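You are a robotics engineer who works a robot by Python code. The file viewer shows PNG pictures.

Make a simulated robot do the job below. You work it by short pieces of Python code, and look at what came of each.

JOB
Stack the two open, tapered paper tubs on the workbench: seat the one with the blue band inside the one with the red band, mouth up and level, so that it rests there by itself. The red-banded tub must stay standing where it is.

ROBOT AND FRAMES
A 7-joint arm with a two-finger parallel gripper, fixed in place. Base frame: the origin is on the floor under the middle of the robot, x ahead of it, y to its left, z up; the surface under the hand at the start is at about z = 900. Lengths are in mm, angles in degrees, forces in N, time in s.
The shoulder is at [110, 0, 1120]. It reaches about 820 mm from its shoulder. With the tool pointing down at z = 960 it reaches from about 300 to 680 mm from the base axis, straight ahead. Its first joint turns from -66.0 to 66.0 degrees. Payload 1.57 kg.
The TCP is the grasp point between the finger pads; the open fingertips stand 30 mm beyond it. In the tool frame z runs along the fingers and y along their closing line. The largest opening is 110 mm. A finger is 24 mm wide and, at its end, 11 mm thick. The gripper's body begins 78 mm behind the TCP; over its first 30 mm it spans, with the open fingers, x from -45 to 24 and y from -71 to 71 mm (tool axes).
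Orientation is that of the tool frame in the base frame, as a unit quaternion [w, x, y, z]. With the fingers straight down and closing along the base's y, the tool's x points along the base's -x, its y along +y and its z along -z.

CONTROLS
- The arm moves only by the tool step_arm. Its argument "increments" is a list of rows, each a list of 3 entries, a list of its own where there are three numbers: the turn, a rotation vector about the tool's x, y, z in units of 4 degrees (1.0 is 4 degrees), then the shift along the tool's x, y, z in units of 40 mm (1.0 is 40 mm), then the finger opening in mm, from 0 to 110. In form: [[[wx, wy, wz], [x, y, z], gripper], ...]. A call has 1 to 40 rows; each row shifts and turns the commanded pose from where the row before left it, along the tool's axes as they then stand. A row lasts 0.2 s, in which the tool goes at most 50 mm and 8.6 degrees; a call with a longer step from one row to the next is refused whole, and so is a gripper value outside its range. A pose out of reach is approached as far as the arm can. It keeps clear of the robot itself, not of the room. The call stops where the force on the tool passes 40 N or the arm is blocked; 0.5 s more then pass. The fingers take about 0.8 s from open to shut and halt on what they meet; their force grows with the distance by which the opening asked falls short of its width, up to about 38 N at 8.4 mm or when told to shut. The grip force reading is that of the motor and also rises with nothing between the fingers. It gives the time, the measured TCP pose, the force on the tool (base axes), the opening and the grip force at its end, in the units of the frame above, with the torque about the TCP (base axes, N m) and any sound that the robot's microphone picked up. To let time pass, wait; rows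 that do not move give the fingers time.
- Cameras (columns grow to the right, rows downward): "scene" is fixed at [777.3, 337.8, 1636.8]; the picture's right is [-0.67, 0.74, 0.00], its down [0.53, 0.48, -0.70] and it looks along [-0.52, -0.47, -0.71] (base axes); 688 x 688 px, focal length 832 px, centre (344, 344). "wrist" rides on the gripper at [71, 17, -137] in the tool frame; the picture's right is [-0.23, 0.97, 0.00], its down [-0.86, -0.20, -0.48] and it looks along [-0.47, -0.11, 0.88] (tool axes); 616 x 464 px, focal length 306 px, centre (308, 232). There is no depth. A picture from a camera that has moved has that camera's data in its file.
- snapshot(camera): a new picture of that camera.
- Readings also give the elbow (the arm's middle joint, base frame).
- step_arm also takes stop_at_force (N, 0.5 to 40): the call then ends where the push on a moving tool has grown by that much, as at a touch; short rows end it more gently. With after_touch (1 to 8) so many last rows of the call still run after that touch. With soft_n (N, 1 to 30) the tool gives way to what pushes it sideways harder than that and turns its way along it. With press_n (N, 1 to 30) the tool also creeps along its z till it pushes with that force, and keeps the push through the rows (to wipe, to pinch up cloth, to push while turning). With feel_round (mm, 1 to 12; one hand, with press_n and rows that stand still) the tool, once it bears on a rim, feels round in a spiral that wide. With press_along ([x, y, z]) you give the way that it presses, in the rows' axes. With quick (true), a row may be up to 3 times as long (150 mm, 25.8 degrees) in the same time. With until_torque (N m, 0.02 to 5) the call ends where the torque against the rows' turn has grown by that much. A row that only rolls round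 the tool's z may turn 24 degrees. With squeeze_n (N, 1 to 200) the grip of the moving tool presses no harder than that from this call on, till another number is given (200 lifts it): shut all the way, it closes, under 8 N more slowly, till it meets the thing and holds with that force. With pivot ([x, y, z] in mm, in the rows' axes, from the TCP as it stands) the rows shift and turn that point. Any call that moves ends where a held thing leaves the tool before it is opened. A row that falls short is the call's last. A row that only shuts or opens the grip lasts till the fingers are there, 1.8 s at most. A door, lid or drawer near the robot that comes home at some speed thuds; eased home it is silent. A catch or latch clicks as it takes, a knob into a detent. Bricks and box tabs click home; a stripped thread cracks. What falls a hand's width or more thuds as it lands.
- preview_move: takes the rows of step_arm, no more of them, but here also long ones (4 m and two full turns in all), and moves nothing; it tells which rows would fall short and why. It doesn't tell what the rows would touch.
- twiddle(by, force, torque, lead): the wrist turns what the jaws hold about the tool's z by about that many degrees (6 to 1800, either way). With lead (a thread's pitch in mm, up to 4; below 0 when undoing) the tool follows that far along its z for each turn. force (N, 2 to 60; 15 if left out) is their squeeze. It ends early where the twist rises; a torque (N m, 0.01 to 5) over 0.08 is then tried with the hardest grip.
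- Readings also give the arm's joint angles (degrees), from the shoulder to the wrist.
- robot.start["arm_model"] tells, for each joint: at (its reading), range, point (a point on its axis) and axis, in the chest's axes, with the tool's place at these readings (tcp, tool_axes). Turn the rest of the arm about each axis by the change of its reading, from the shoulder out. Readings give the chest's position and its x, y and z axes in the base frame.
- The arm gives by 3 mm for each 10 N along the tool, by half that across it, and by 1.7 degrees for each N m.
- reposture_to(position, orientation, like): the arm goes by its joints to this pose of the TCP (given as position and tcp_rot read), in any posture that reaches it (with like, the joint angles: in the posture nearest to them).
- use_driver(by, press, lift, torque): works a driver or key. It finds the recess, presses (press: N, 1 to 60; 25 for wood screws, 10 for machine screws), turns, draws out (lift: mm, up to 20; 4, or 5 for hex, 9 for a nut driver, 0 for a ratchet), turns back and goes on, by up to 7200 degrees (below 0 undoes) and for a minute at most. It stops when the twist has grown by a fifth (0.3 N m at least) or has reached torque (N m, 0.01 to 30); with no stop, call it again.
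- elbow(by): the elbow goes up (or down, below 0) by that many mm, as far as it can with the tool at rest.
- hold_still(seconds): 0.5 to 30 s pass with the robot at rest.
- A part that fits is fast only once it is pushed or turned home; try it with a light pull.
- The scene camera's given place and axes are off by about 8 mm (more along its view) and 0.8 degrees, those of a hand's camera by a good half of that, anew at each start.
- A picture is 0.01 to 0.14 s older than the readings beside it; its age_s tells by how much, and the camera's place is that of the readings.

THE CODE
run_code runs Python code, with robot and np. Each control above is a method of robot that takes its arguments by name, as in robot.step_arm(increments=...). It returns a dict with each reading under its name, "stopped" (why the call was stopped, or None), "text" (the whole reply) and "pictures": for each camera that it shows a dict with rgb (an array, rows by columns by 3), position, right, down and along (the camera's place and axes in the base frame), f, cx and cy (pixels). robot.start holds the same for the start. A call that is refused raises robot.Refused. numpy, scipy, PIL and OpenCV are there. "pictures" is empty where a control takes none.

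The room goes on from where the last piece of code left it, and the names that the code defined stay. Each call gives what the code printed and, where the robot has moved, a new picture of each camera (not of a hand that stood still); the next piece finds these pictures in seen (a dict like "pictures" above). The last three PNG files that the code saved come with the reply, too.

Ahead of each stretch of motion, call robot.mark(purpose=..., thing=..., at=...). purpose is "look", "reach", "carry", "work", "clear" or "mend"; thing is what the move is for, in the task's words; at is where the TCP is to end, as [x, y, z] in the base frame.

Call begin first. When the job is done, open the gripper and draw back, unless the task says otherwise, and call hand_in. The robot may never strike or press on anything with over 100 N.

Request:
begin()

```text
The code runs in /workdir/runs/start0.
clock: 0.0
position: [393.9, -208.0, 1253.6]
tcp_rot: [0.0, 0.0, 1.0, 0.0]
ft_force: [-0.6, -1.1, -0.8]
ft_torque: [0.01, -0.01, 0.01]
gripper_width: 110.2
finger_force: 0.0
joint angles: [29.1, 14.4, 0.5, 69.9, -0.1, 95.7, -28.6]
elbow: [203.3, -55.4, 1439.7]
chest position: [110.1, 0.2, 1119.2]
chest axes: [[1.0, 0.0004, 0.0], [-0.0004, 1.0, 0.0], [0.0, 0.0, 1.0]]
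at 0 s; pictures: scene, wrist
```

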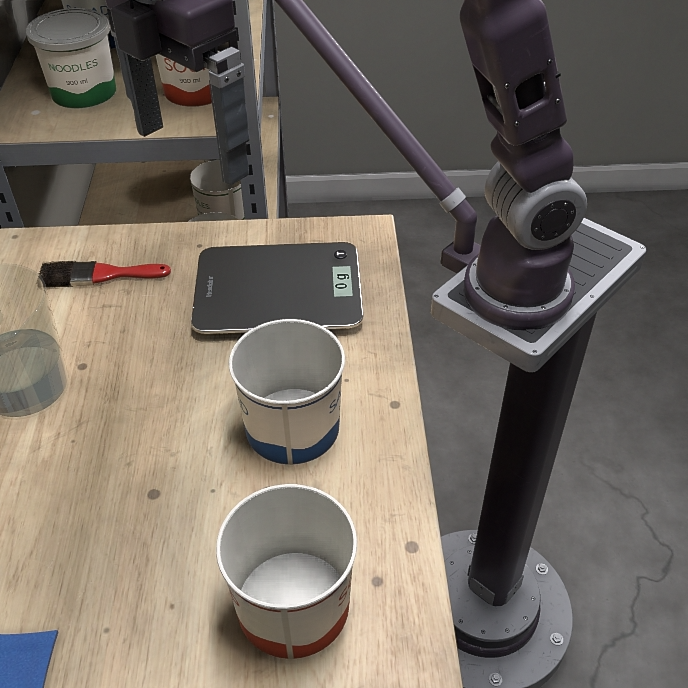

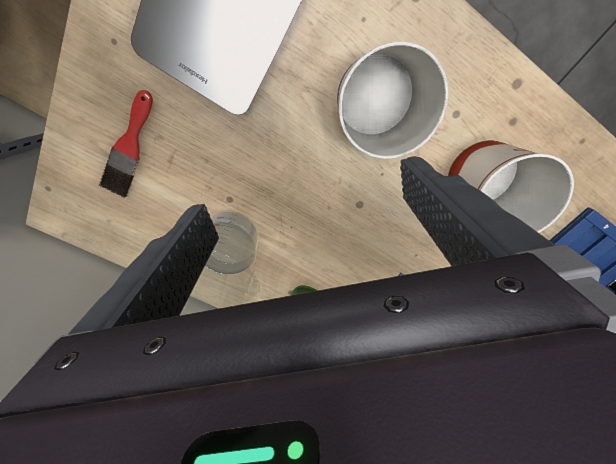

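```python
from PIL import Image
import cv2, json
s=robot.start
print({k:v for k,v in s.items() if k not in('pictures','text')})
for c,p in s['pictures'].items():
    print(c,{k:v for k,v in p.items() if k!='rgb'})
P0=s['pictures']
def crop(p,box,sc,name):
    im=Image.fromarray(p['rgb']).crop(box); im=im.resize((im.width*sc,im.height*sc),Image.BICUBIC); im.save(name)
crop(P0['scene'],(200,300,380,480),5,'a.png')
crop(P0['scene'],(200,475,380,670),5,'b.png')
crop(P0['wrist'],(320,20,600,250),4,'c.png')
```

```text
{'stopped': None, 'clock': 0.0, 'position': [393.9, -208.0, 1253.6], 'tcp_rot': [0.0, 0.0, 1.0, 0.0], 'ft_force': [-0.6, -1.1, -0.8], 'ft_torque': [0.01, -0.01, 0.01], 'gripper_width': 110.2, 'finger_force': 0.0, 'joint angles': [29.1, 14.4, 0.5, 69.9, -0.1, 95.7, -28.6], 'elbow': [203.3, -55.4, 1439.7], 'chest position': [110.1, 0.2, 1119.2], 'chest axes': [[1.0, 0.0004, 0.0], [-0.0004, 1.0, 0.0], [0.0, 0.0, 1.0]], 'arm_model': {'at': [29.05, 14.4, 0.52, 69.89, -0.13, 95.71, -28.58], 'range': [[-64.0, 64.0], [-84.0, 118.0], [-147.0, 147.0], [2.0, 147.0], [-164.0, 164.0], [-115.0, 115.0], [-172.0, 172.0]], 'point': [[0.0, 0.0, -114.0], [0.0, 0.0, 0.0], [21.9, -12.2, 97.7], [96.1, -53.1, 319.1], [161.8, -88.9, 353.7], [284.4, -208.5, 370.2], [284.4, -208.5, 306.2]], 'axis': [[0.0, 0.0, -1.0], [0.4856, 0.8742, 0.0], [0.2174, -0.1208, 0.9686], [0.4779, 0.8784, 0.0022], [0.8739, -0.4758, 0.0994], [0.4781, 0.8783, 0.0], [-0.0001, 0.0, -1.0]], 'slides': [False, False, False, False, False, False, False], 'tcp': [284.4, -208.5, 133.2], 'tool_axes': [[-1.0, -0.0003, 0.0001], [-0.0003, 1.0, 0.0], [-0.0001, 0.0, -1.0]]}}
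scene {'position': array([ 777.3,  337.8, 1636.8]), 'right': array([-0.6699,  0.7425,  0.    ]), 'down': array([ 0.5273,  0.4757, -0.704 ]), 'along': array([-0.5227, -0.4716, -0.7102]), 'f': 831.5, 'cx': 344.0, 'cy': 344.0, 'age_s': 0.09}
wrist {'position': array([ 323.4, -191.5, 1390.3]), 'right': array([0.2262, 0.9741, 0.    ]), 'down': array([ 0.855 , -0.1986,  0.4792]), 'along': array([ 0.4667, -0.1084, -0.8777]), 'f': 306.2, 'cx': 308.0, 'cy': 232.0, 'age_s': 0.021}
at 0 s; pictures: a.png, b.png, c.png
```

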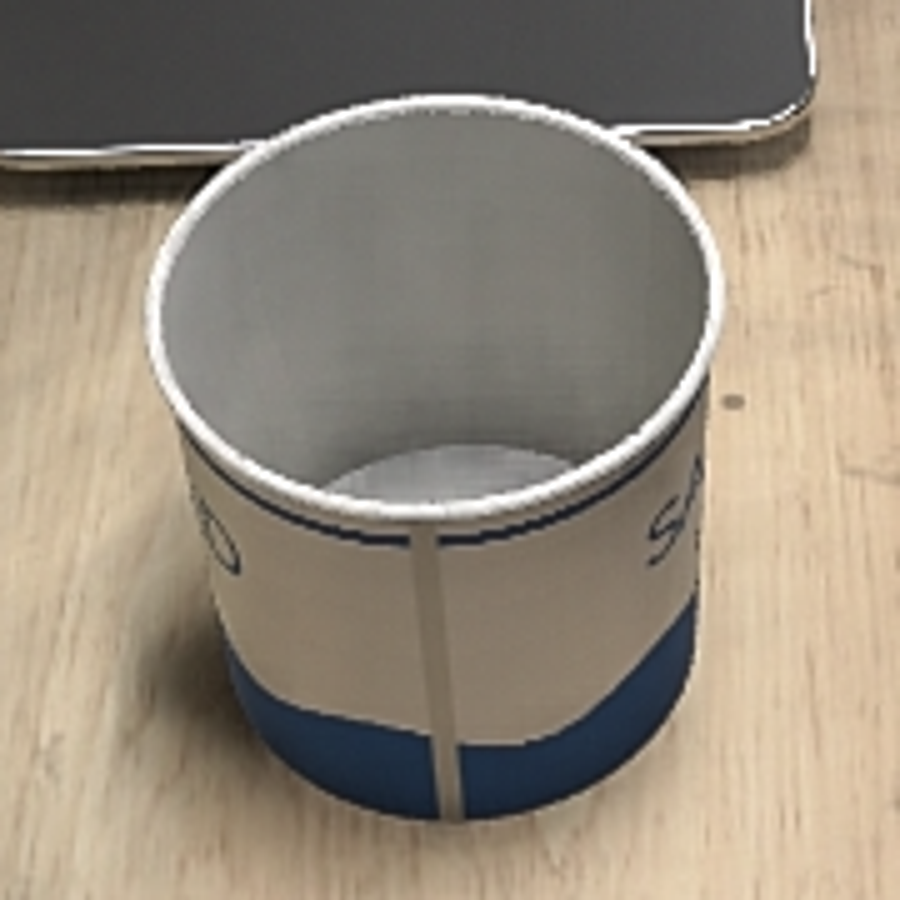

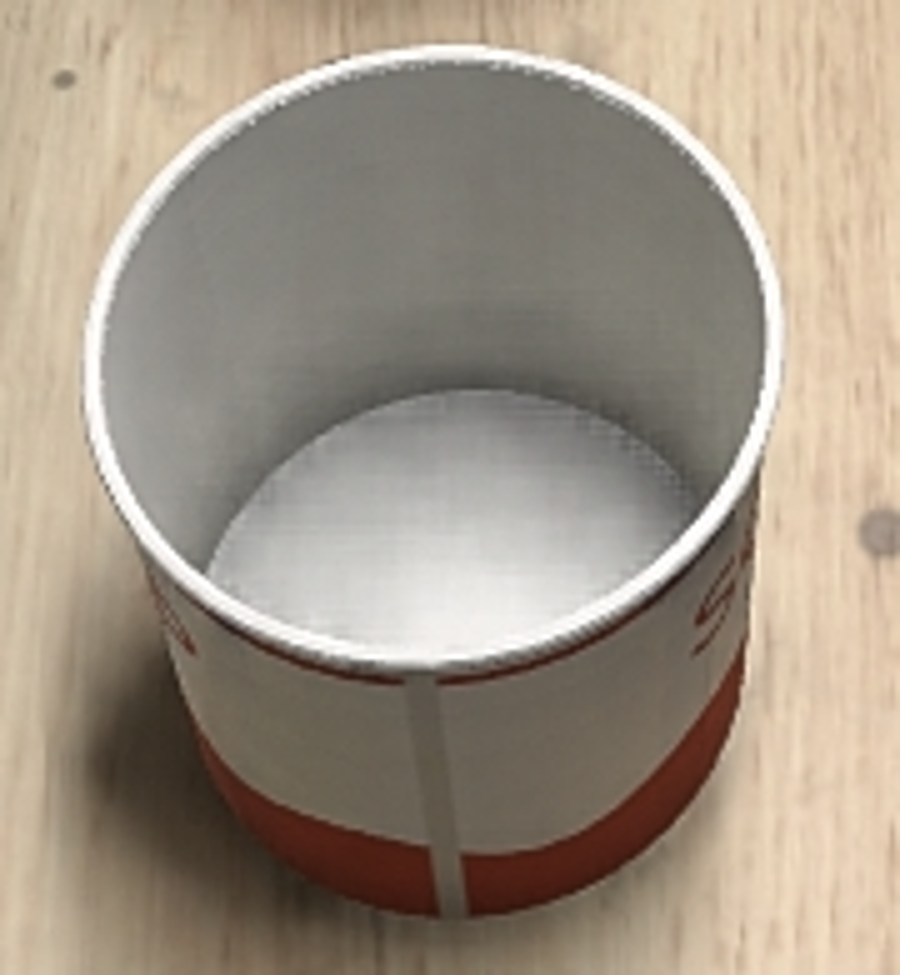

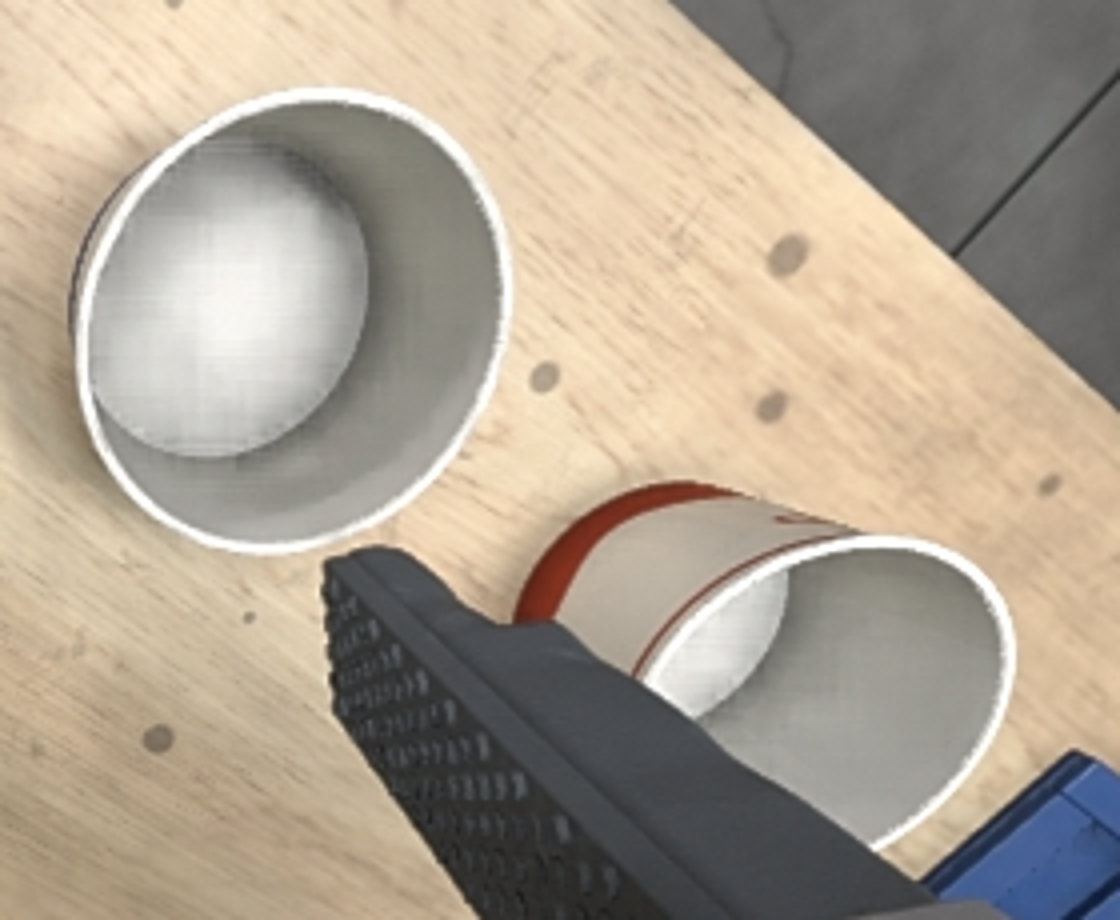

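```python
from scipy.optimize import least_squares
from scipy.ndimage import map_coordinates, gaussian_filter
def proj(p,X):
    d=np.asarray(X,float)-p['position']
    z=d@p['along']
    return np.stack([p['cx']+p['f']*(d@p['right'])/z, p['cy']+p['f']*(d@p['down'])/z],-1)
def ray(p,uv):
    uv=np.asarray(uv,float)
    return p['along']+((uv[...,0:1]-p['cx'])/p['f'])*p['right']+((uv[...,1:2]-p['cy'])/p['f'])*p['down']
def onz(p,uv,z):
    r=ray(p,uv); t=(z-p['position'][2])/r[...,2:3]
    return p['position']+t*r
def ridge(p,pts,w=3.0,n=120,skip=None):
    # pts in continuous px coords (pixel centre at +0.5)
    e=cv2.fitEllipse(np.array(pts,np.float32))
    (x0,y0),(a,b),ang=e; ang=np.radians(ang)
    g=p['rgb'].astype(float).min(2)
    out=[]
    for t in np.linspace(0,2*np.pi,n,endpoint=False):
        R=np.array([[np.cos(ang),-np.sin(ang)],[np.sin(ang),np.cos(ang)]])
        q=np.array([x0,y0])+R@np.array([a/2*np.cos(t),b/2*np.sin(t)])
        nn=R@np.array([np.cos(t)/a,np.sin(t)/b]); nn/=np.linalg.norm(nn)
        if skip and skip(q): continue
        ss=np.linspace(-w,w,61)
        Q=q+ss[:,None]*nn
        v=map_coordinates(g,[Q[:,1]-.5,Q[:,0]-.5],order=1)
        if v.max()<190: continue
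        th=v.max()-25
        ww=np.clip(v-th,0,None)
        out.append(q+nn*(ss@ww)/ww.sum())
    return np.array(out)
sb=np.array([(440,101),(152,320),(718,300),(420,511),(250,165),(630,150),(230,465),(620,452)])/5+[200,300]
sr=np.array([(450,53),(93,370),(774,330),(420,660),(200,135),(660,115),(200,590),(660,585)])/5+[200,475]
wb=np.array([(320,94),(82,330),(506,290),(265,549),(170,158),(450,145),(130,490),(430,475)])/4+[320,20]
wr=np.array([(880,541),(1008,660),(880,842),(650,675),(750,582),(970,570),(970,765)])/4+[320,20]
R_sb=ridge(P0['scene'],sb);R_sr=ridge(P0['scene'],sr);R_wb=ridge(P0['wrist'],wb);R_wr=ridge(P0['wrist'],wr)
print([len(x) for x in (R_sb,R_sr,R_wb,R_wr)])
def circ(xy):
    A=np.c_[2*xy,np.ones(len(xy))]; s_=np.linalg.lstsq(A,(xy**2).sum(1),rcond=None)[0]
    c=s_[:2]; r=np.sqrt(s_[2]+c@c)
    f=least_squares(lambda q:np.linalg.norm(xy-q[:2],axis=1)-q[2],[*c,r],loss='soft_l1',f_scale=.4)
    return np.round(f.x,1),round(float(np.std(f.fun)),2)
for z in (990,1000,1010,1020,1030):
    print(z,'blue',circ(onz(P0['scene'],R_sb,z)[:,:2]),circ(onz(P0['wrist'],R_wb,z)[:,:2]))
    print(z,'red ',circ(onz(P0['scene'],R_sr,z)[:,:2]),circ(onz(P0['wrist'],R_wr,z)[:,:2]))
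def tri(obs):
    A=np.zeros((3,3));b=np.zeros(3)
    for p,uv in obs:
        r=ray(p,uv); r/=np.linalg.norm(r); M=np.eye(3)-np.outer(r,r); A+=M; b+=M@p['position']
    X=np.linalg.solve(A,b)
    return np.round(X,1),[np.round(proj(p,X)-uv,1) for p,uv in obs]
for a,b in [((395,405),(517,84)),((412.5,547.5),(517,84)),((377,582),(513,121.7)),((153.5,494.5),(359.5,204.7)),((395,405),(363.5,20))]:
    print(a,b,tri([(P0['scene'],a),(P0['wrist'],b)]))
```

```text
[120, 120, 120, 75]
990 blue (array([ 359.1, -122. ,   60.6]), 0.32) (array([ 388.4, -100.4,   63.8]), 0.2)
990 red  (array([518.7,  36.3,  60.5]), 0.19) (array([555.8,  66.9,  63.7]), 0.26)
1000 blue (array([ 365.5, -114.9,   59.7]), 0.32) (array([ 386.8, -102.7,   62.2]), 0.2)
1000 red  (array([522.7,  41. ,  59.6]), 0.18) (array([550. ,  60.5,  62.2]), 0.26)
1010 blue (array([ 372. , -107.8,   58.8]), 0.31) (array([ 385.2, -104.9,   60.6]), 0.19)
1010 red  (array([526.6,  45.7,  58.6]), 0.18) (array([544.2,  54. ,  60.6]), 0.25)
1020 blue (array([ 378.5, -100.6,   57.8]), 0.31) (array([ 383.5, -107.2,   59. ]), 0.19)
1020 red  (array([530.6,  50.3,  57.7]), 0.18) (array([538.4,  47.6,  59. ]), 0.24)
1030 blue (array([384.9, -93.5,  56.9]), 0.3) (array([ 381.9, -109.5,   57.4]), 0.18)
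1030 red  (array([534.6,  55. ,  56.8]), 0.18) (array([532.6,  41.1,  57.4]), 0.24)
(395, 405) (517, 84) (array([ 378.9,   24.6, 1040.3]), [array([-14.4,   3.9]), array([ 11.6, -13.4])])
(412.5, 547.5) (517, 84) (array([410.7,  93.7, 909.8]), [array([-3.5,  1. ]), array([ 2.1, -2.6])])
(377, 582) (513, 121.7) (array([462.7,  92. , 910.3]), [array([-3.4,  0.8]), array([ 1.8, -2.1])])
(153.5, 494.5) (359.5, 204.7) (array([ 542.8, -149.5,  909.6]), [array([-5.4, -0.7]), array([ 1.9, -2.8])])
(395, 405) (363.5, 20) (array([264.2, -80.2, 856.1]), [array([-23.8,   4.4]), array([ 12.3, -22.5])])
at 0 s; pictures: none, as the robot has not moved
```

```python
from scipy.spatial.transform import Rotation as Rot
from PIL import ImageDraw
def Rq(q): return Rot.from_quat([q[1],q[2],q[3],q[0]]).as_matrix()
def overlay(p,box,sc,name,pts=(),col=(255,0,0),r=2):
    im=Image.fromarray(p['rgb']).crop(box); im=im.resize((im.width*sc,im.height*sc),Image.BICUBIC)
    d=ImageDraw.Draw(im)
    for u,v in pts:
        x=(u-box[0])*sc;y=(v-box[1])*sc
        d.ellipse([x-r,y-r,x+r,y+r],fill=col)
    im.save(name)
T0=np.array(s['position']);R0=Rq(s['tcp_rot'])
tips=np.array([[x,y,30] for x in(-12,12) for y in(-66,-55,55,66)])
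W=T0+tips@R0.T
print(np.c_[tips,proj(P0['wrist'],W).round(1),proj(P0['scene'],W).round(1)])
overlay(P0['wrist'],(140,180,260,290),8,'a.png',proj(P0['wrist'],W),r=4)
overlay(P0['wrist'],(370,135,490,245),8,'b.png',proj(P0['wrist'],W),r=4)
overlay(P0['scene'],(100,0,290,210),5,'c.png',proj(P0['scene'],W),r=4)
```

```text
[[-12.  -66.   30.  210.5 243.1 123.9 134. ]
 [-12.  -55.   30.  226.9 239.7 131.2 138.3]
 [-12.   55.   30.  403.2 203.2 210.3 183.9]
 [-12.   66.   30.  422.1 199.3 218.8 188.9]
 [ 12.  -66.   30.  195.4 209.4 144.3 124. ]
 [ 12.  -55.   30.  212.8 205.6 151.7 128.1]
 [ 12.   55.   30.  399.7 164.2 230.9 172.3]
 [ 12.   66.   30.  419.8 159.8 239.4 177.1]]
at 0 s; pictures: a.png, b.png, c.png
```

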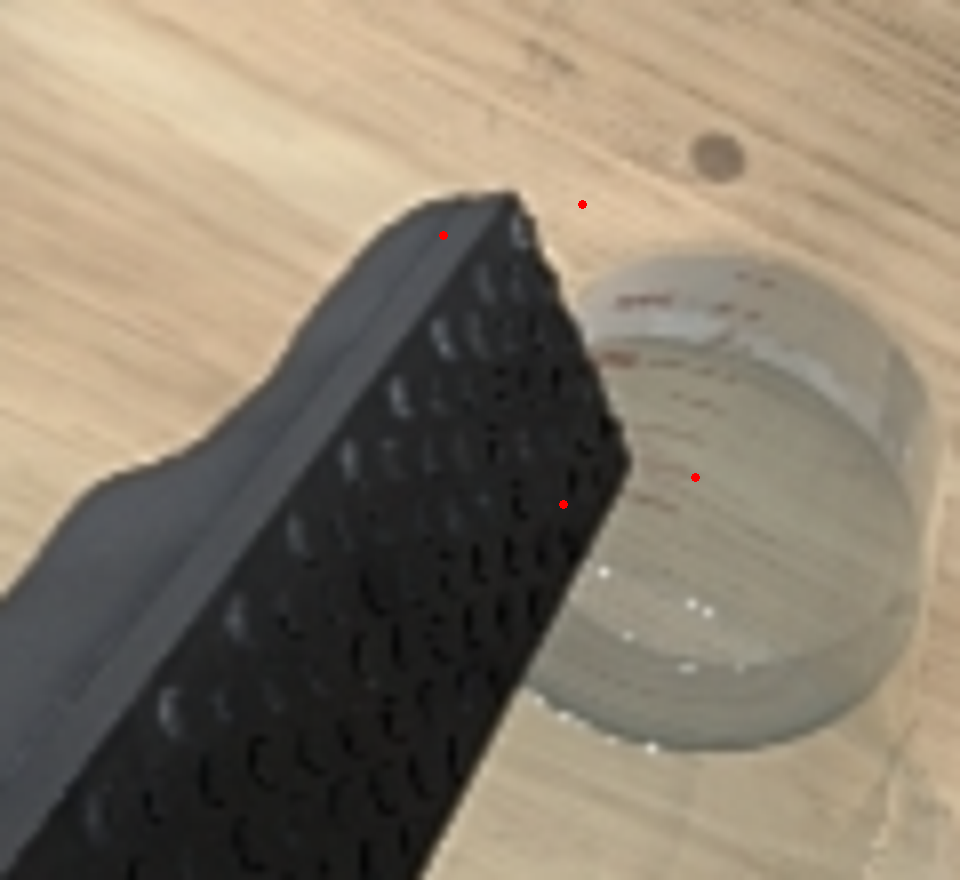

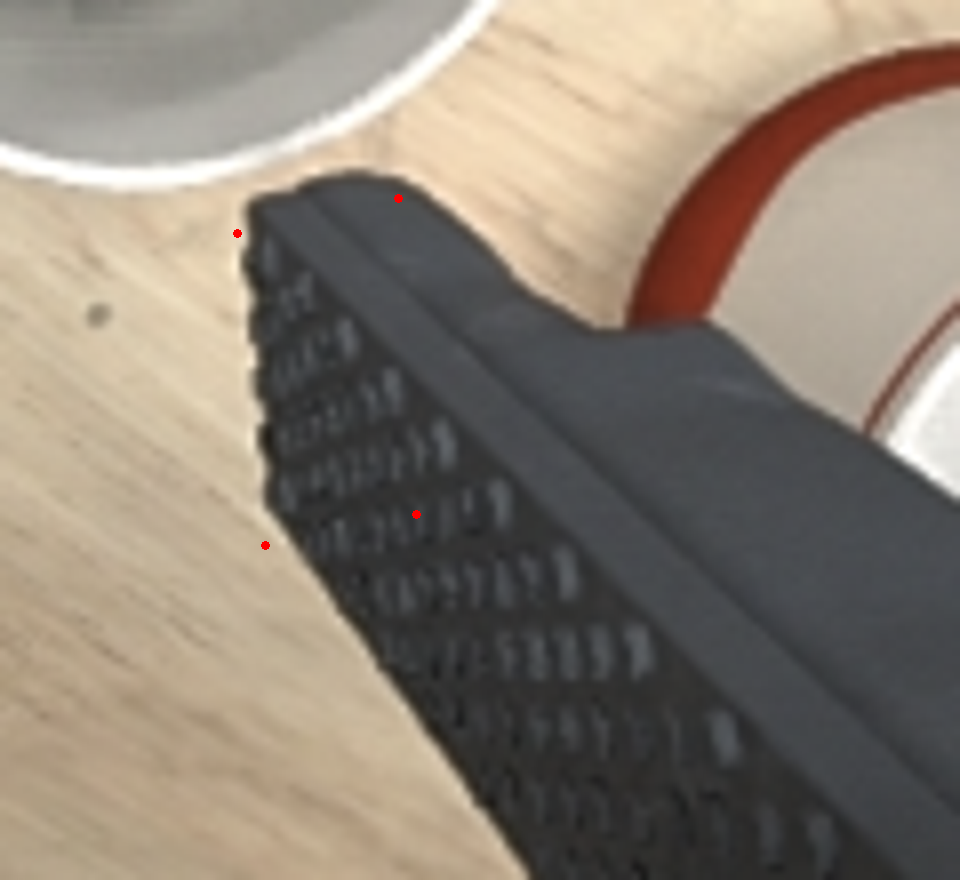

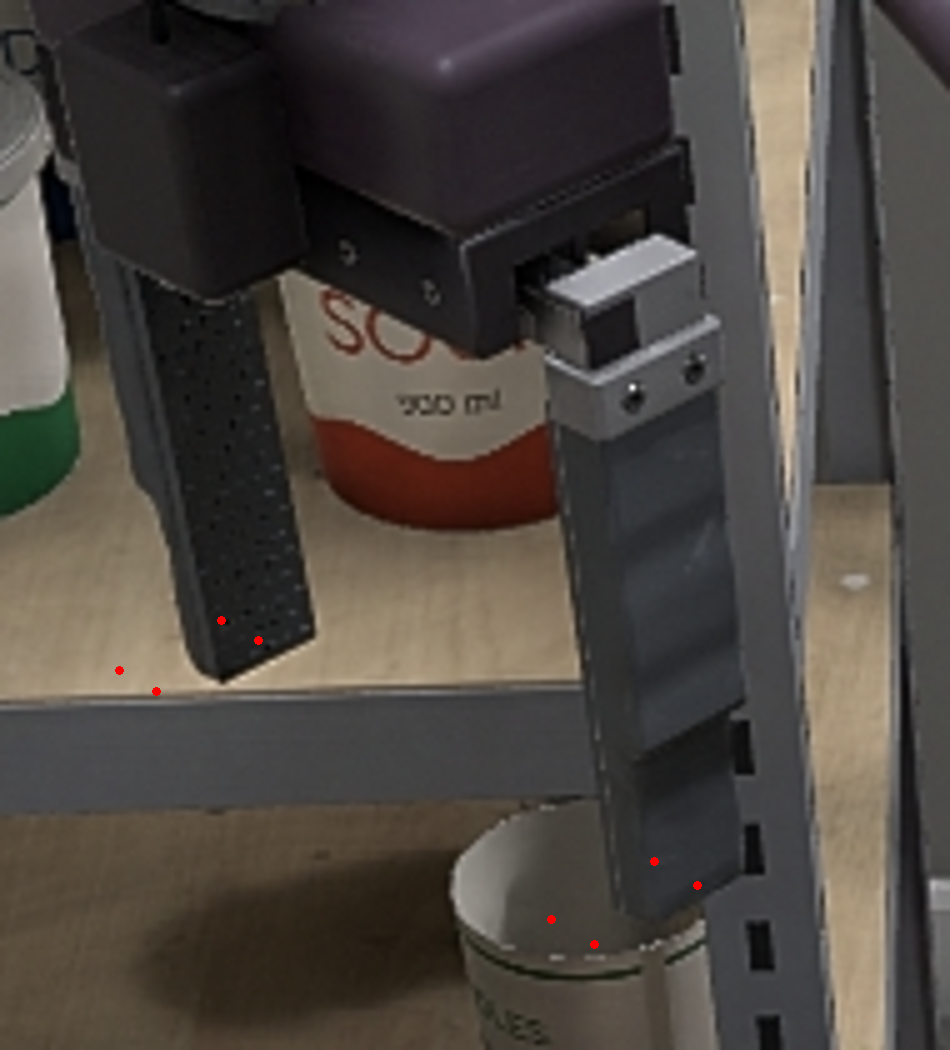

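```python
def blob(p,uv,r=7):
    g=p['rgb'].astype(float)[...,0]
    u,v=int(uv[0]),int(uv[1])
    w=g[v-r:v+r+1,u-r:u+r+1]
    bg=np.median(np.r_[w[0],w[-1],w[:,0],w[:,-1]]); m=w[r-2:r+3,r-2:r+3].min()
    ww=np.clip((bg-w)/(bg-m)-.45,0,.3)
    from scipy.ndimage import label
    L,n=label(ww>0); k=L[r-2:r+3,r-2:r+3].max(); ww=ww*(L==k)
    yy,xx=np.mgrid[v-r:v+r+1,u-r:u+r+1]
    return np.array([(xx*ww).sum()/ww.sum()+.5,(yy*ww).sum()/ww.sum()+.5])
kn=[((412.5,547.5),(517,84)),((377,582),(513,121.7)),((153.5,494.5),(359.5,204.7)),((81.5,366.5),(229.7,199.7)),((212.5,491),(382.3,174.5))]
kn=[(blob(P0['scene'],a,9),blob(P0['wrist'],b)) for a,b in kn]
for a,b in kn: print(a.round(1),b.round(1),tri([(P0['scene'],a),(P0['wrist'],b)]))
def adj(p,d):
    # d: 3 shifts (camera axes, mm) + 3 turns (camera axes, deg)
    M=np.c_[p['right'],p['down'],p['along']]
    U,_,Vt=np.linalg.svd(M); M=U@Vt
    M2=M@Rot.from_rotvec(np.radians(d[3:6])).as_matrix()
    q=dict(p); q['position']=p['position']+M@d[:3]; q['right'],q['down'],q['along']=M2.T
    return q
def rimres(p,pts,c,r):
    X=onz(p,pts,c[2]); d=X[:,:2]-c[:2]; n=np.linalg.norm(d,axis=1)
    return (n-r)*p['f']/((X-p['position'])@p['along'])
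fw0=np.array([(204.4,204),(219,237.8),(401.3,160.4),(403.8,198.1)])
fs0=np.array([(100+315/5,635/5),(100+221/5,683/5)])
def res0(x):
    S=adj(P0['scene'],x[:6]);Wc=adj(P0['wrist'],x[6:12])
    cb=np.r_[x[12:14],x[16]];cr=np.r_[x[14:16],x[16]];r=x[17];zt=x[18];g,w=x[19:21]
    o=[x[:3]/[5,5,8],x[3:6]/.5,x[6:9]/[3,3,4.5],x[9:12]/.3,[(g-55.5)/1,(w-11.7)/.5,(zt-900)/10]]
    for p,pts,c in((S,R_sb,cb),(S,R_sr,cr),(Wc,R_wb,cb),(Wc,R_wr,cr)): o.append(rimres(p,pts,c,r)/1.0)
    for a,b in kn: o.append((proj(Wc,onz(S,a,zt))-b)/.4)
    F=T0+np.array([[w,-g,30],[-w,-g,30],[w,g,30],[-w,g,30]])@R0.T
    o.append((proj(Wc,F)-fw0).ravel()/.8);o.append((proj(S,F[:2])-fs0).ravel()/.8)
    return np.concatenate(o)
x0=np.r_[np.zeros(12),383,-105,535,48,1022,58,900,55,12]
f=least_squares(res0,x0);X0=f.x
print(X0.round(2));print(np.sqrt(np.diag(np.linalg.inv(f.jac.T@f.jac))).round(2));print(f.fun[-22:].round(1))
S=adj(P0['scene'],X0[:6]);Wc=adj(P0['wrist'],X0[6:12])
# outer foot
bb=np.array([(270,752),(320,790),(380,813),(450,822),(520,812),(600,778),(660,730)])/5+[200,300]
br=np.array([(270,853),(320,890),(380,912),(450,918),(520,910),(600,877),(680,812)])/5+[200,475]
print('foot blue',np.linalg.norm(onz(S,bb,X0[18])[:,:2]-X0[12:14],axis=1).round(1))
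print('foot red',np.linalg.norm(onz(S,br,X0[18])[:,:2]-X0[14:16],axis=1).round(1))
fl=np.array([(210,570),(250,497),(320,437),(400,400),(480,389),(560,398),(640,440),(695,500)])/5+[200,475]
flw=np.array([(100,405),(150,447),(205,457),(280,432),(340,370),(368,280),(350,200),(290,150)])/4+[320,20]
for dz in(0,3,6,9,12,15):
    print(dz,np.linalg.norm(onz(S,fl,X0[18]+dz)[:,:2]-X0[14:16],axis=1).round(1),np.linalg.norm(onz(Wc,flw,X0[18]+dz)[:,:2]-X0[12:14],axis=1).round(1))
```

```text
[411.8 547.3] [516.9  84. ] (array([410.9,  93.3, 910. ]), [array([-3.3,  0.9]), array([ 2. , -2.4])])
[377.3 581.7] [513.1 121.9] (array([462.6,  92.1, 910.7]), [array([-3.7,  0.8]), array([ 2. , -2.3])])
[153.8 494.3] [359.6 204.9] (array([ 542.8, -149.2,  910.2]), [array([-5.6, -0.7]), array([ 1.9, -2.9])])
[ 82.5 366.9] [229.9 199.7] (array([ 483.5, -359.3,  910.1]), [array([-5.6, -2. ]), array([ 2.3, -3.4])])
[213. 491.] [382.3 174.5] (array([ 498.6, -105.9,  909.7]), [array([-5.2, -0.2]), array([ 1.9, -2.9])])
[-2.85000e+00  1.57000e+00 -1.05900e+01 -2.20000e-01 -4.90000e-01
  2.00000e-01  2.15000e+00  1.05000e+00  8.52000e+00  4.00000e-02
  0.00000e+00  1.00000e-02  3.88180e+02 -1.06880e+02  5.41670e+02
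  4.64000e+01  1.01622e+03  5.85200e+01  9.04300e+02  5.52200e+01
  1.12300e+01]
[2.41 2.14 6.02 0.12 0.15 0.14 0.47 0.46 1.44 0.12 0.13 0.15 0.61 0.89
 1.53 2.06 1.9  0.46 2.82 0.49 0.22]
[-0.   0.  -0.2  0.  -0.1  0.1  0.2  0.   0.1 -0.2  0.  -0.1 -0.3 -0.3
 -0.4 -0.3  0.7  0.9 -0.   0.3  0.1  0.2]
foot blue [53.2 52.9 52.6 52.5 52.  51.8 52.7]
foot red [53.2 53.6 53.3 52.7 52.5 52.1 52.2]
0 [53.3 54.5 54.8 55.4 55.5 55.8 54.5 53. ] [52.6 53.4 53.2 52.4 52.5 53.6 54.  52. ]
3 [52.4 53.2 53.2 53.7 53.7 54.1 53.2 52.1] [52.6 53.1 52.6 51.6 51.6 52.7 53.3 51.7]
6 [51.5 51.9 51.6 51.9 52.  52.5 51.9 51.2] [52.5 52.7 52.  50.7 50.6 51.8 52.7 51.4]
9 [50.7 50.7 50.  50.2 50.2 50.9 50.6 50.4] [52.5 52.4 51.4 49.9 49.6 51.  52.1 51.1]
12 [50.  49.5 48.4 48.4 48.5 49.3 49.3 49.6] [52.5 52.1 50.9 49.  48.7 50.1 51.4 50.8]
15 [49.3 48.3 46.9 46.6 46.7 47.7 48.1 48.8] [52.5 51.8 50.3 48.2 47.7 49.2 50.8 50.5]
at 0 s; pictures: none, as the robot has not moved
```

```python
last=s
def pose(r=None):
    r=r or last
    return np.array(r['position'],float),Rq(r['tcp_rot'])
def rows_from(poses,p,R):
    rows=[]
    for q,Q,g in poses:
        w=np.degrees(Rot.from_matrix(R.T@Q).as_rotvec())/4
        d=R.T@(q-p)/40
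        rows.append([[float(v) for v in w],[float(v) for v in d],float(g)])
        p,R=q,Q
    return rows
def line(p1,R1,g,n,g0=None,ease=True):
    p,R=pose(); rv=Rot.from_matrix(R.T@R1).as_rotvec(); out=[]
    for i in range(1,n+1):
        t=i/n; u=(1-np.cos(np.pi*t))/2 if ease else t
        out.append((p+(np.array(p1)-p)*u,R@Rot.from_rotvec(rv*u).as_matrix(),g if g0 is None else g0+(g-g0)*min(1,t*1.4)))
    return rows_from(out,p,R)
def show(r): print({k:v for k,v in r.items() if k not in('pictures','text','chest axes','chest position','elbow')})
Rg=Rot.from_euler('x',2.6,degrees=True).as_matrix()@R0
print(Rg.round(3))
rimpt=np.array([388.2,-106.9-58.2,1017.5])
pre=rimpt-Rg[:,2]*(30+30)
rows=line(pre,Rg,36,9,g0=110)
print(pre,robot.preview_move(increments=rows)['text'])
robot.mark(purpose='reach',thing='tub with the blue band',at=[float(v) for v in pre])
last=robot.step_arm(increments=rows); show(last); r1=last
```

```text
[[-1.     0.     0.   ]
 [ 0.     0.999  0.045]
 [ 0.     0.045 -0.999]]
[ 388.2        -167.82177929 1077.43823419] every row is in reach
{'stopped': None, 'clock': 2.2, 'position': [388.8, -169.3, 1078.4], 'tcp_rot': [-0.001, 0.0, 1.0, 0.023], 'ft_force': [0.2, -1.1, -0.4], 'ft_torque': [-0.02, -0.01, 0.0], 'gripper_width': 35.7, 'finger_force': 0.1, 'joint angles': [25.1, 15.7, 0.3, 110.3, 2.8, 55.1, -26.4], "joints allow a turn about the tool's z of": [260.0, -160.0]}
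at 2 s; pictures: scene, wrist
```

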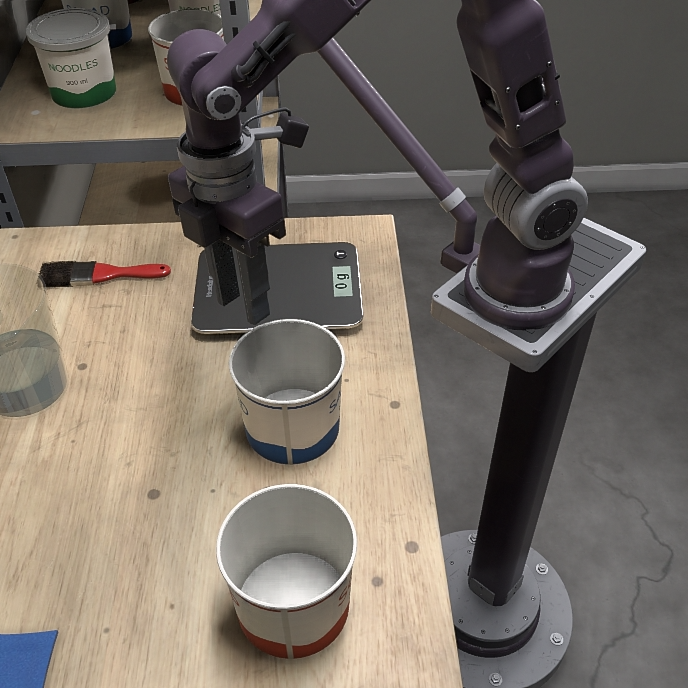

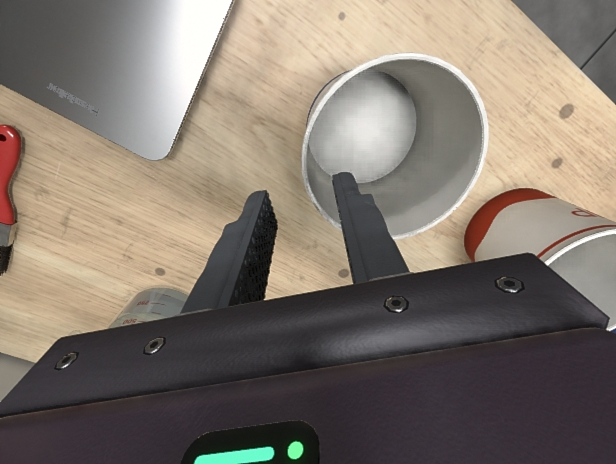

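```python
P1=dict(seen)
sn=robot.snapshot(camera='wrist'); print(sn['text']); print({k:v for k,v in sn['pictures']['wrist'].items() if k!='rgb'})
print({k:v for k,v in P1['wrist'].items() if k!='rgb'})
th=np.linspace(0,2*np.pi,60,endpoint=False)
def ring(c,r,th=th): return np.array(c)+r*np.c_[np.cos(th),np.sin(th),0*th]
W1=adj(P1['wrist'],X0[6:12]);S1=adj(P1['scene'],X0[:6])
T1,R1=pose(r1)
F=T1+np.array([[x,y,30] for y in(-18,18) for x in(11.3,-11.3)])@R1.T
cb=np.r_[X0[12:14],X0[16]];cr=np.r_[X0[14:16],X0[16]]
overlay(P1['wrist'],(230,40,616,300),3,'a.png',np.r_[proj(W1,ring(cb,X0[17])),proj(W1,ring(cr,X0[17])),proj(W1,F)])
overlay(P1['wrist'],(240,150,380,260),8,'b.png',proj(W1,F))
overlay(P1['scene'],(190,230,310,350),8,'c.png',proj(S1,F))
```

```text
taken
{'position': array([ 318.8, -159. , 1214.3]), 'right': array([0.2268, 0.9729, 0.0436]), 'down': array([ 0.8552, -0.2205,  0.469 ]), 'along': array([ 0.4659, -0.0691, -0.8821]), 'f': 306.2, 'cx': 308.0, 'cy': 232.0, 'age_s': 0.051}
{'position': array([ 318.8, -159. , 1214.3]), 'right': array([0.2268, 0.9729, 0.0436]), 'down': array([ 0.8552, -0.2205,  0.469 ]), 'along': array([ 0.4659, -0.0691, -0.8821]), 'f': 306.2, 'cx': 308.0, 'cy': 232.0, 'age_s': 0.051}
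at 2 s; pictures: a.png, b.png, c.png
```

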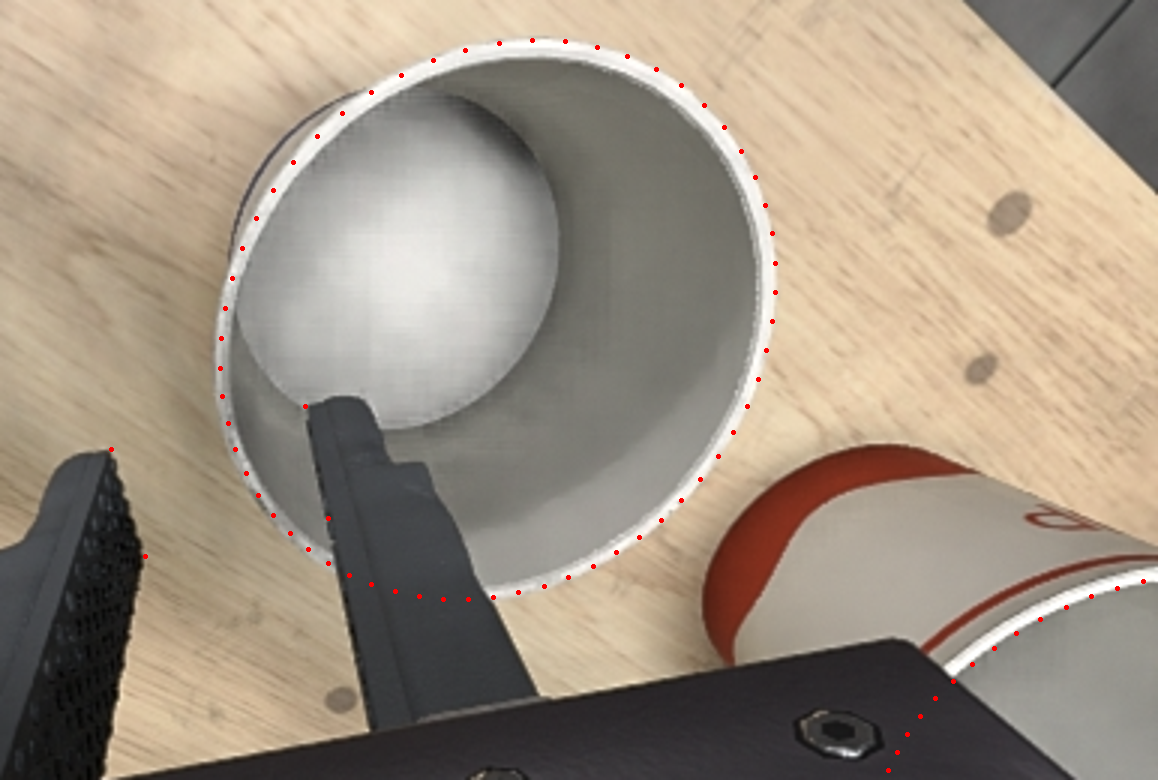

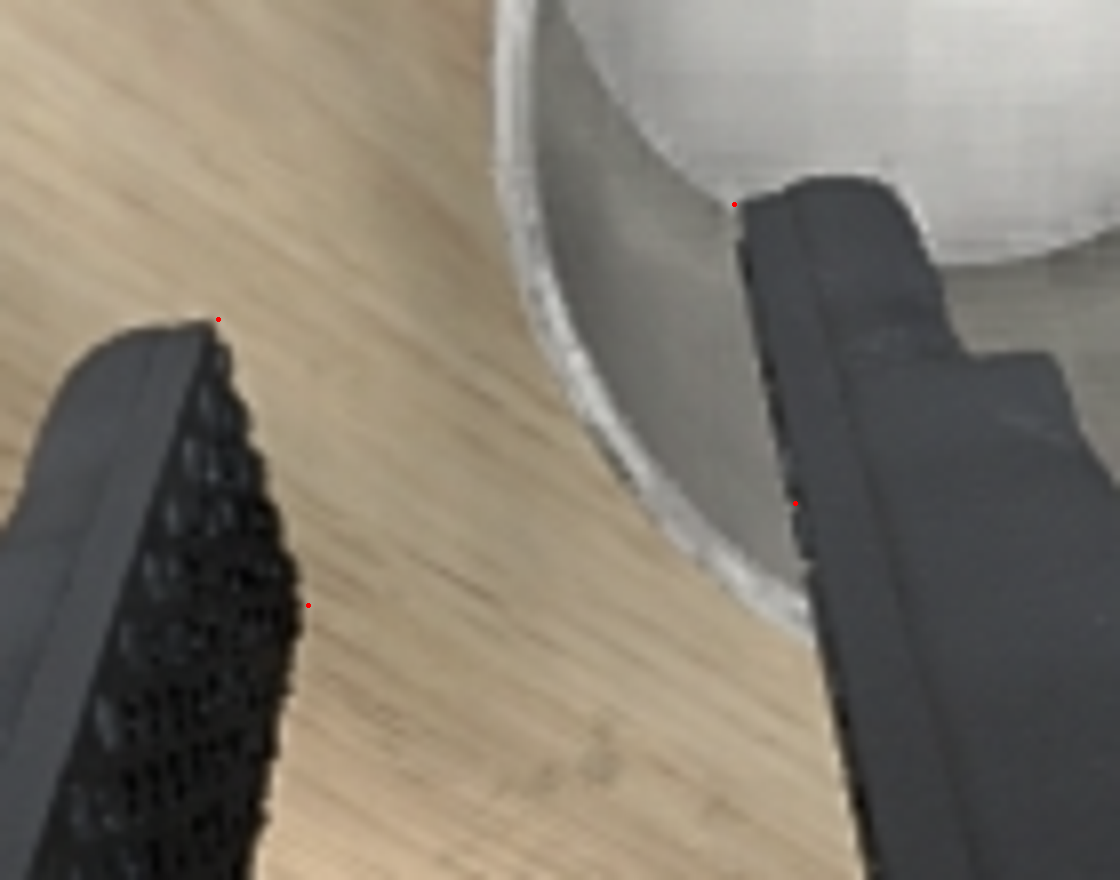

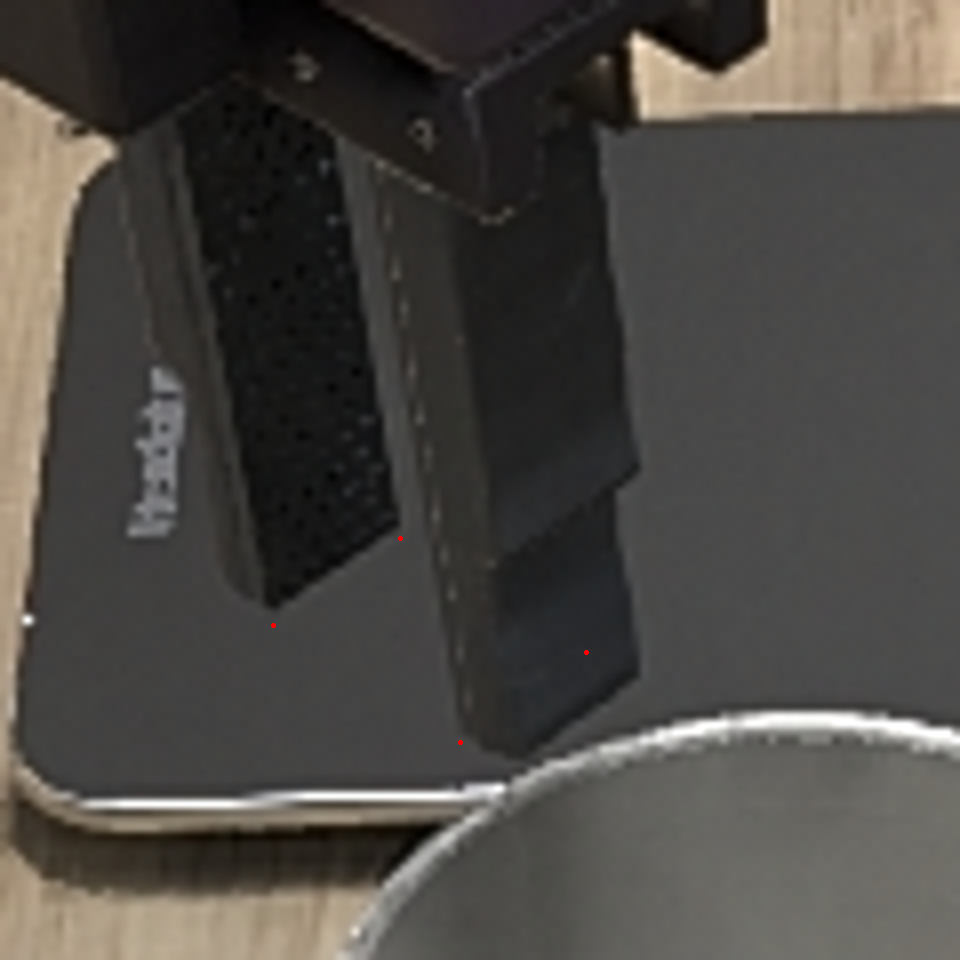

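```python
def ridge2(p,Q,w=5,minv=170,drop=25,closed=False):
    g=p['rgb'].astype(float).min(2); out=[]
    Tn=np.gradient(Q,axis=0); N=np.c_[Tn[:,1],-Tn[:,0]]; N/=np.linalg.norm(N,axis=1)[:,None]
    ss=np.linspace(-w,w,81)
    for q,nn in zip(Q,N):
        L=q+ss[:,None]*nn
        v=map_coordinates(g,[L[:,1]-.5,L[:,0]-.5],order=1)
        if v.max()<minv or v.min()<80: continue
        t=(v.max()+max(v[0],v[-1]))/2
        if v.max()-t<8: continue
        ww=(v>t)*1.
        out.append(q+nn*(ss@ww)/ww.sum())
    return np.array(out)
t2=np.linspace(0,2*np.pi,120,endpoint=False)
R1b=ridge2(P1['wrist'],proj(W1,ring(cb,X0[17]-.5,t2)),6)
R1r=ridge2(P1['wrist'],proj(W1,ring(cr,X0[17],t2)),6); R1r=R1r[R1r[:,1]<262]
R_sb=ridge2(P0['scene'],proj(S,ring(cb,X0[17],t2)),3.5);R_sr=ridge2(P0['scene'],proj(S,ring(cr,X0[17],t2)),3.5)
R_wb=ridge2(P0['wrist'],proj(Wc,ring(cb,X0[17],t2)),3.5);R_wr=ridge2(P0['wrist'],proj(Wc,ring(cr,X0[17],t2)),3.5)
print([len(x) for x in (R_sb,R_sr,R_wb,R_wr,R1b,R1r)])
kn1={0:(566.5,111),1:(557,163),2:(343.5,273),3:(160,272)}
kn1={k:blob(P1['wrist'],v,11 if k<2 else 6) for k,v in kn1.items()}; kn1[2]=np.array([230+341/3,40+699/3]); print(kn1)
fw1=np.array([(240+213/8,150+321/8),(240+302/8,150+607/8),(240+738/8,150+205/8)])
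fs1=np.array([(190+401/8,230+526/8),(190+273/8,230+610/8)])
def res1(x):
    S=adj(P0['scene'],x[:6]);Wc=adj(P0['wrist'],x[6:12]);W1=adj(P1['wrist'],x[6:12]+x[21:27])
    cb=np.r_[x[12:14],x[16]];cr=np.r_[x[14:16],x[16]];r=x[17];zt=x[18];g,w=x[19:21]
    o=[res0(x[:21]),x[21:24]/.5,x[24:27]/.1,rimres(W1,R1b,cb,r),rimres(W1,R1r,cr,r)]
    for k,b in kn1.items(): o.append((proj(W1,onz(S,kn[k][0],zt))-b)/.5)
    g1=g-55.1+17.85
    F=T1+np.array([[w,-g1,30],[-w,-g1,30],[w,g1,30]])@R1.T
    o.append((proj(adj(P1['wrist'],x[6:12]),F)-fw1).ravel()/.8);o.append((proj(S,F[:2])-fs1).ravel()/.8)
    return np.concatenate(o)
f=least_squares(res1,np.r_[X0,np.zeros(6)],loss='soft_l1',f_scale=2);X1=f.x
np.set_printoptions(suppress=True,linewidth=150)
print(X1.round(2));print(np.sqrt(np.diag(np.linalg.inv(f.jac.T@f.jac))).round(2));print(f.fun[-18:].round(1))
S=adj(P0['scene'],X1[:6]);Wc=adj(P0['wrist'],X1[6:12]);W1=adj(P1['wrist'],X1[6:12]+X1[21:27])
cb=np.r_[X1[12:14],X1[16]];cr=np.r_[X1[14:16],X1[16]];rr=X1[17];zt=X1[18]
print('foot blue',np.linalg.norm(onz(S,bb,zt)[:,:2]-cb[:2],axis=1).round(1))
print('foot red',np.linalg.norm(onz(S,br,zt)[:,:2]-cr[:2],axis=1).round(1))
fr1=np.array([(712,650),(702,605),(720,545),(770,485),(830,452),(885,444),(930,452)])/3+[230,40]
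print('foot red w',np.linalg.norm(onz(W1,fr1,zt)[:,:2]-cr[:2],axis=1).round(1))
fl1=np.array([(240,320),(262,368),(300,406),(400,429),(470,405),(530,340),(558,245),(540,165),(490,113)])/3+[230,40]
for dz in(0,3,6,9,12):
    print(dz,np.linalg.norm(onz(S,fl,zt+dz)[:,:2]-cr[:2],axis=1).round(1),circ(onz(W1,fl1,zt+dz)[:,:2]))
```

```text
[62, 94, 120, 72, 97, 16]
{0: array([566.48307171, 111.35257002]), 1: array([557.08585802, 163.16017328]), 2: array([343.66666667, 273.        ]), 3: array([160.18001547, 271.72214583])}
[  -0.54    3.57  -19.6    -0.25   -0.57    0.33    2.49    0.76    6.26   -0.12   -0.09    0.06  388.86 -105.89  544.23   48.96 1013.59   59.26
  900.42   55.86   11.39   -0.13   -0.16   -0.71   -0.02    0.04    0.02]
[2.28 1.89 2.45 0.13 0.15 0.13 0.37 0.32 0.78 0.09 0.11 0.14 0.45 0.41 0.92 0.91 0.75 0.18 1.1  0.24 0.17 0.36 0.39 0.47 0.07 0.06 0.07]
[-0.1  0.1  0.  -0.4 -0.2  0.6  0.1 -0.  -0.1  0.2  0.1 -0.2  0.2 -0.1 -0.4 -0.5 -0.1 -0.1]
foot blue [54.1 53.7 53.3 53.2 52.6 52.2 53.1]
foot red [54.1 54.4 54.1 53.4 53.2 52.7 52.7]
foot red w [54.9 53.  52.  52.9 53.2 52.6 52.9]
0 [54.2 55.3 55.5 56.1 56.1 56.2 54.9 53.3] (array([ 390.9, -104.9,   53.3]), 0.3)
3 [53.3 54.  53.9 54.3 54.3 54.6 53.5 52.4] (array([ 390.3, -105.4,   52.8]), 0.3)
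6 [52.4 52.8 52.3 52.6 52.5 53.  52.2 51.6] (array([ 389.6, -105.9,   52.2]), 0.3)
9 [51.6 51.5 50.8 50.8 50.8 51.4 51.  50.7] (array([ 389. , -106.4,   51.7]), 0.29)
12 [50.8 50.3 49.2 49.1 49.  49.8 49.7 49.9] (array([ 388.3, -106.9,   51.2]), 0.29)
at 2 s; pictures: none, as the robot has not moved
```

```python
Rg=Rot.from_euler('x',2.9,degrees=True).as_matrix()@R0
rimpt=np.array([388.9,-105.9-58.3,1015.0])
grasp=rimpt-Rg[:,2]*(30-14)
robot.mark(purpose='reach',thing='tub with the blue band',at=[float(v) for v in grasp])
last=robot.step_arm(increments=line(grasp,Rg,22,5,g0=36)); show(last); print(grasp); r2=last
p=last['pictures']['wrist']; W2=adj(p,X1[6:12])
overlay(p,(230,20,560,300),3,'a.png',proj(W2,ring(cb,rr)))
crop(last['pictures']['scene'],(200,270,360,430),6,'b.png')
```

```text
{'stopped': None, 'clock': 3.8, 'position': [388.5, -163.8, 1029.0], 'tcp_rot': [0.002, -0.002, 1.0, 0.025], 'ft_force': [0.3, -0.4, -1.0], 'ft_torque': [0.01, -0.01, 0.0], 'gripper_width': 21.0, 'finger_force': 0.0, 'joint angles': [24.7, 20.0, 0.5, 116.4, 3.7, 44.6, -27.0], "joints allow a turn about the tool's z of": [260.0, -170.0]}
[ 388.9        -165.00948704 1030.97950971]
Traceback (most recent call last):
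  File "code8", line 7, in <module>
    p=last['pictures']['wrist']; W2=adj(p,X1[6:12])
      ~~~~~~~~~~~~~~~~^^^^^^^^^
KeyError: 'wrist'
at 4 s; pictures: scene, wrist
```

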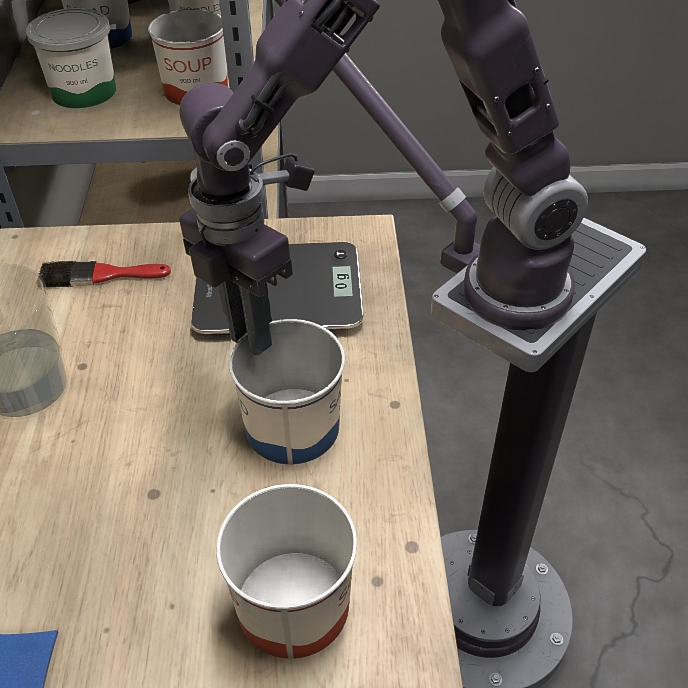

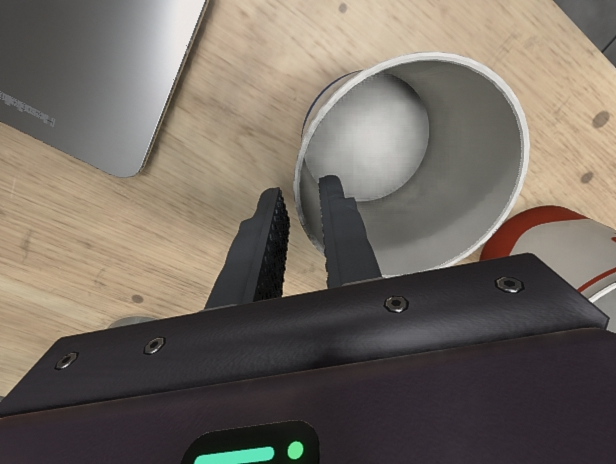

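```python
P2=dict(seen)
p=P2['wrist']; W2=adj(p,X1[6:12])
overlay(p,(230,20,560,300),3,'a.png',proj(W2,ring(cb,rr)))
R2b=ridge2(p,proj(W2,ring(cb,rr,t2)),8,minv=150)
T2,R2=pose(r2)
def fitring(obs,c0,r,tilt0=(0,0),ts=None):
    def res(x):
        n=np.array([np.tan(np.radians(x[3])),np.tan(np.radians(x[4])),1]); n/=np.linalg.norm(n); o=[]
        for p,pts in obs:
            rs=ray(p,pts); t=((x[:3]-p['position'])@n)/(rs@n); X=p['position']+t[:,None]*rs
            o.append((np.linalg.norm(X-x[:3],axis=1)-r)*p['f']/t)
        if ts: o.append(x[3:]/ts)
        return np.concatenate(o)
    f=least_squares(res,[*c0,*tilt0],loss='soft_l1',f_scale=.5)
    return f.x.round(2),round(float(np.std(f.fun)),2)
print(len(R2b),fitring([(W2,R2b)],cb,rr),fitring([(W2,R2b)],cb,rr,ts=.001))
print(fitring([(W2,R2b),(S,R_sb)],cb,rr))
```

```text
46 (array([ 387.55, -105.67, 1012.95,   -0.1 ,   -0.33]), 0.16) (array([ 387.53, -105.8 , 1013.44,   -0.  ,   -0.  ]), 0.17)
(array([ 387.95, -106.22, 1013.41,    1.22,   -0.6 ]), 0.52)
at 4 s; pictures: a.png
```

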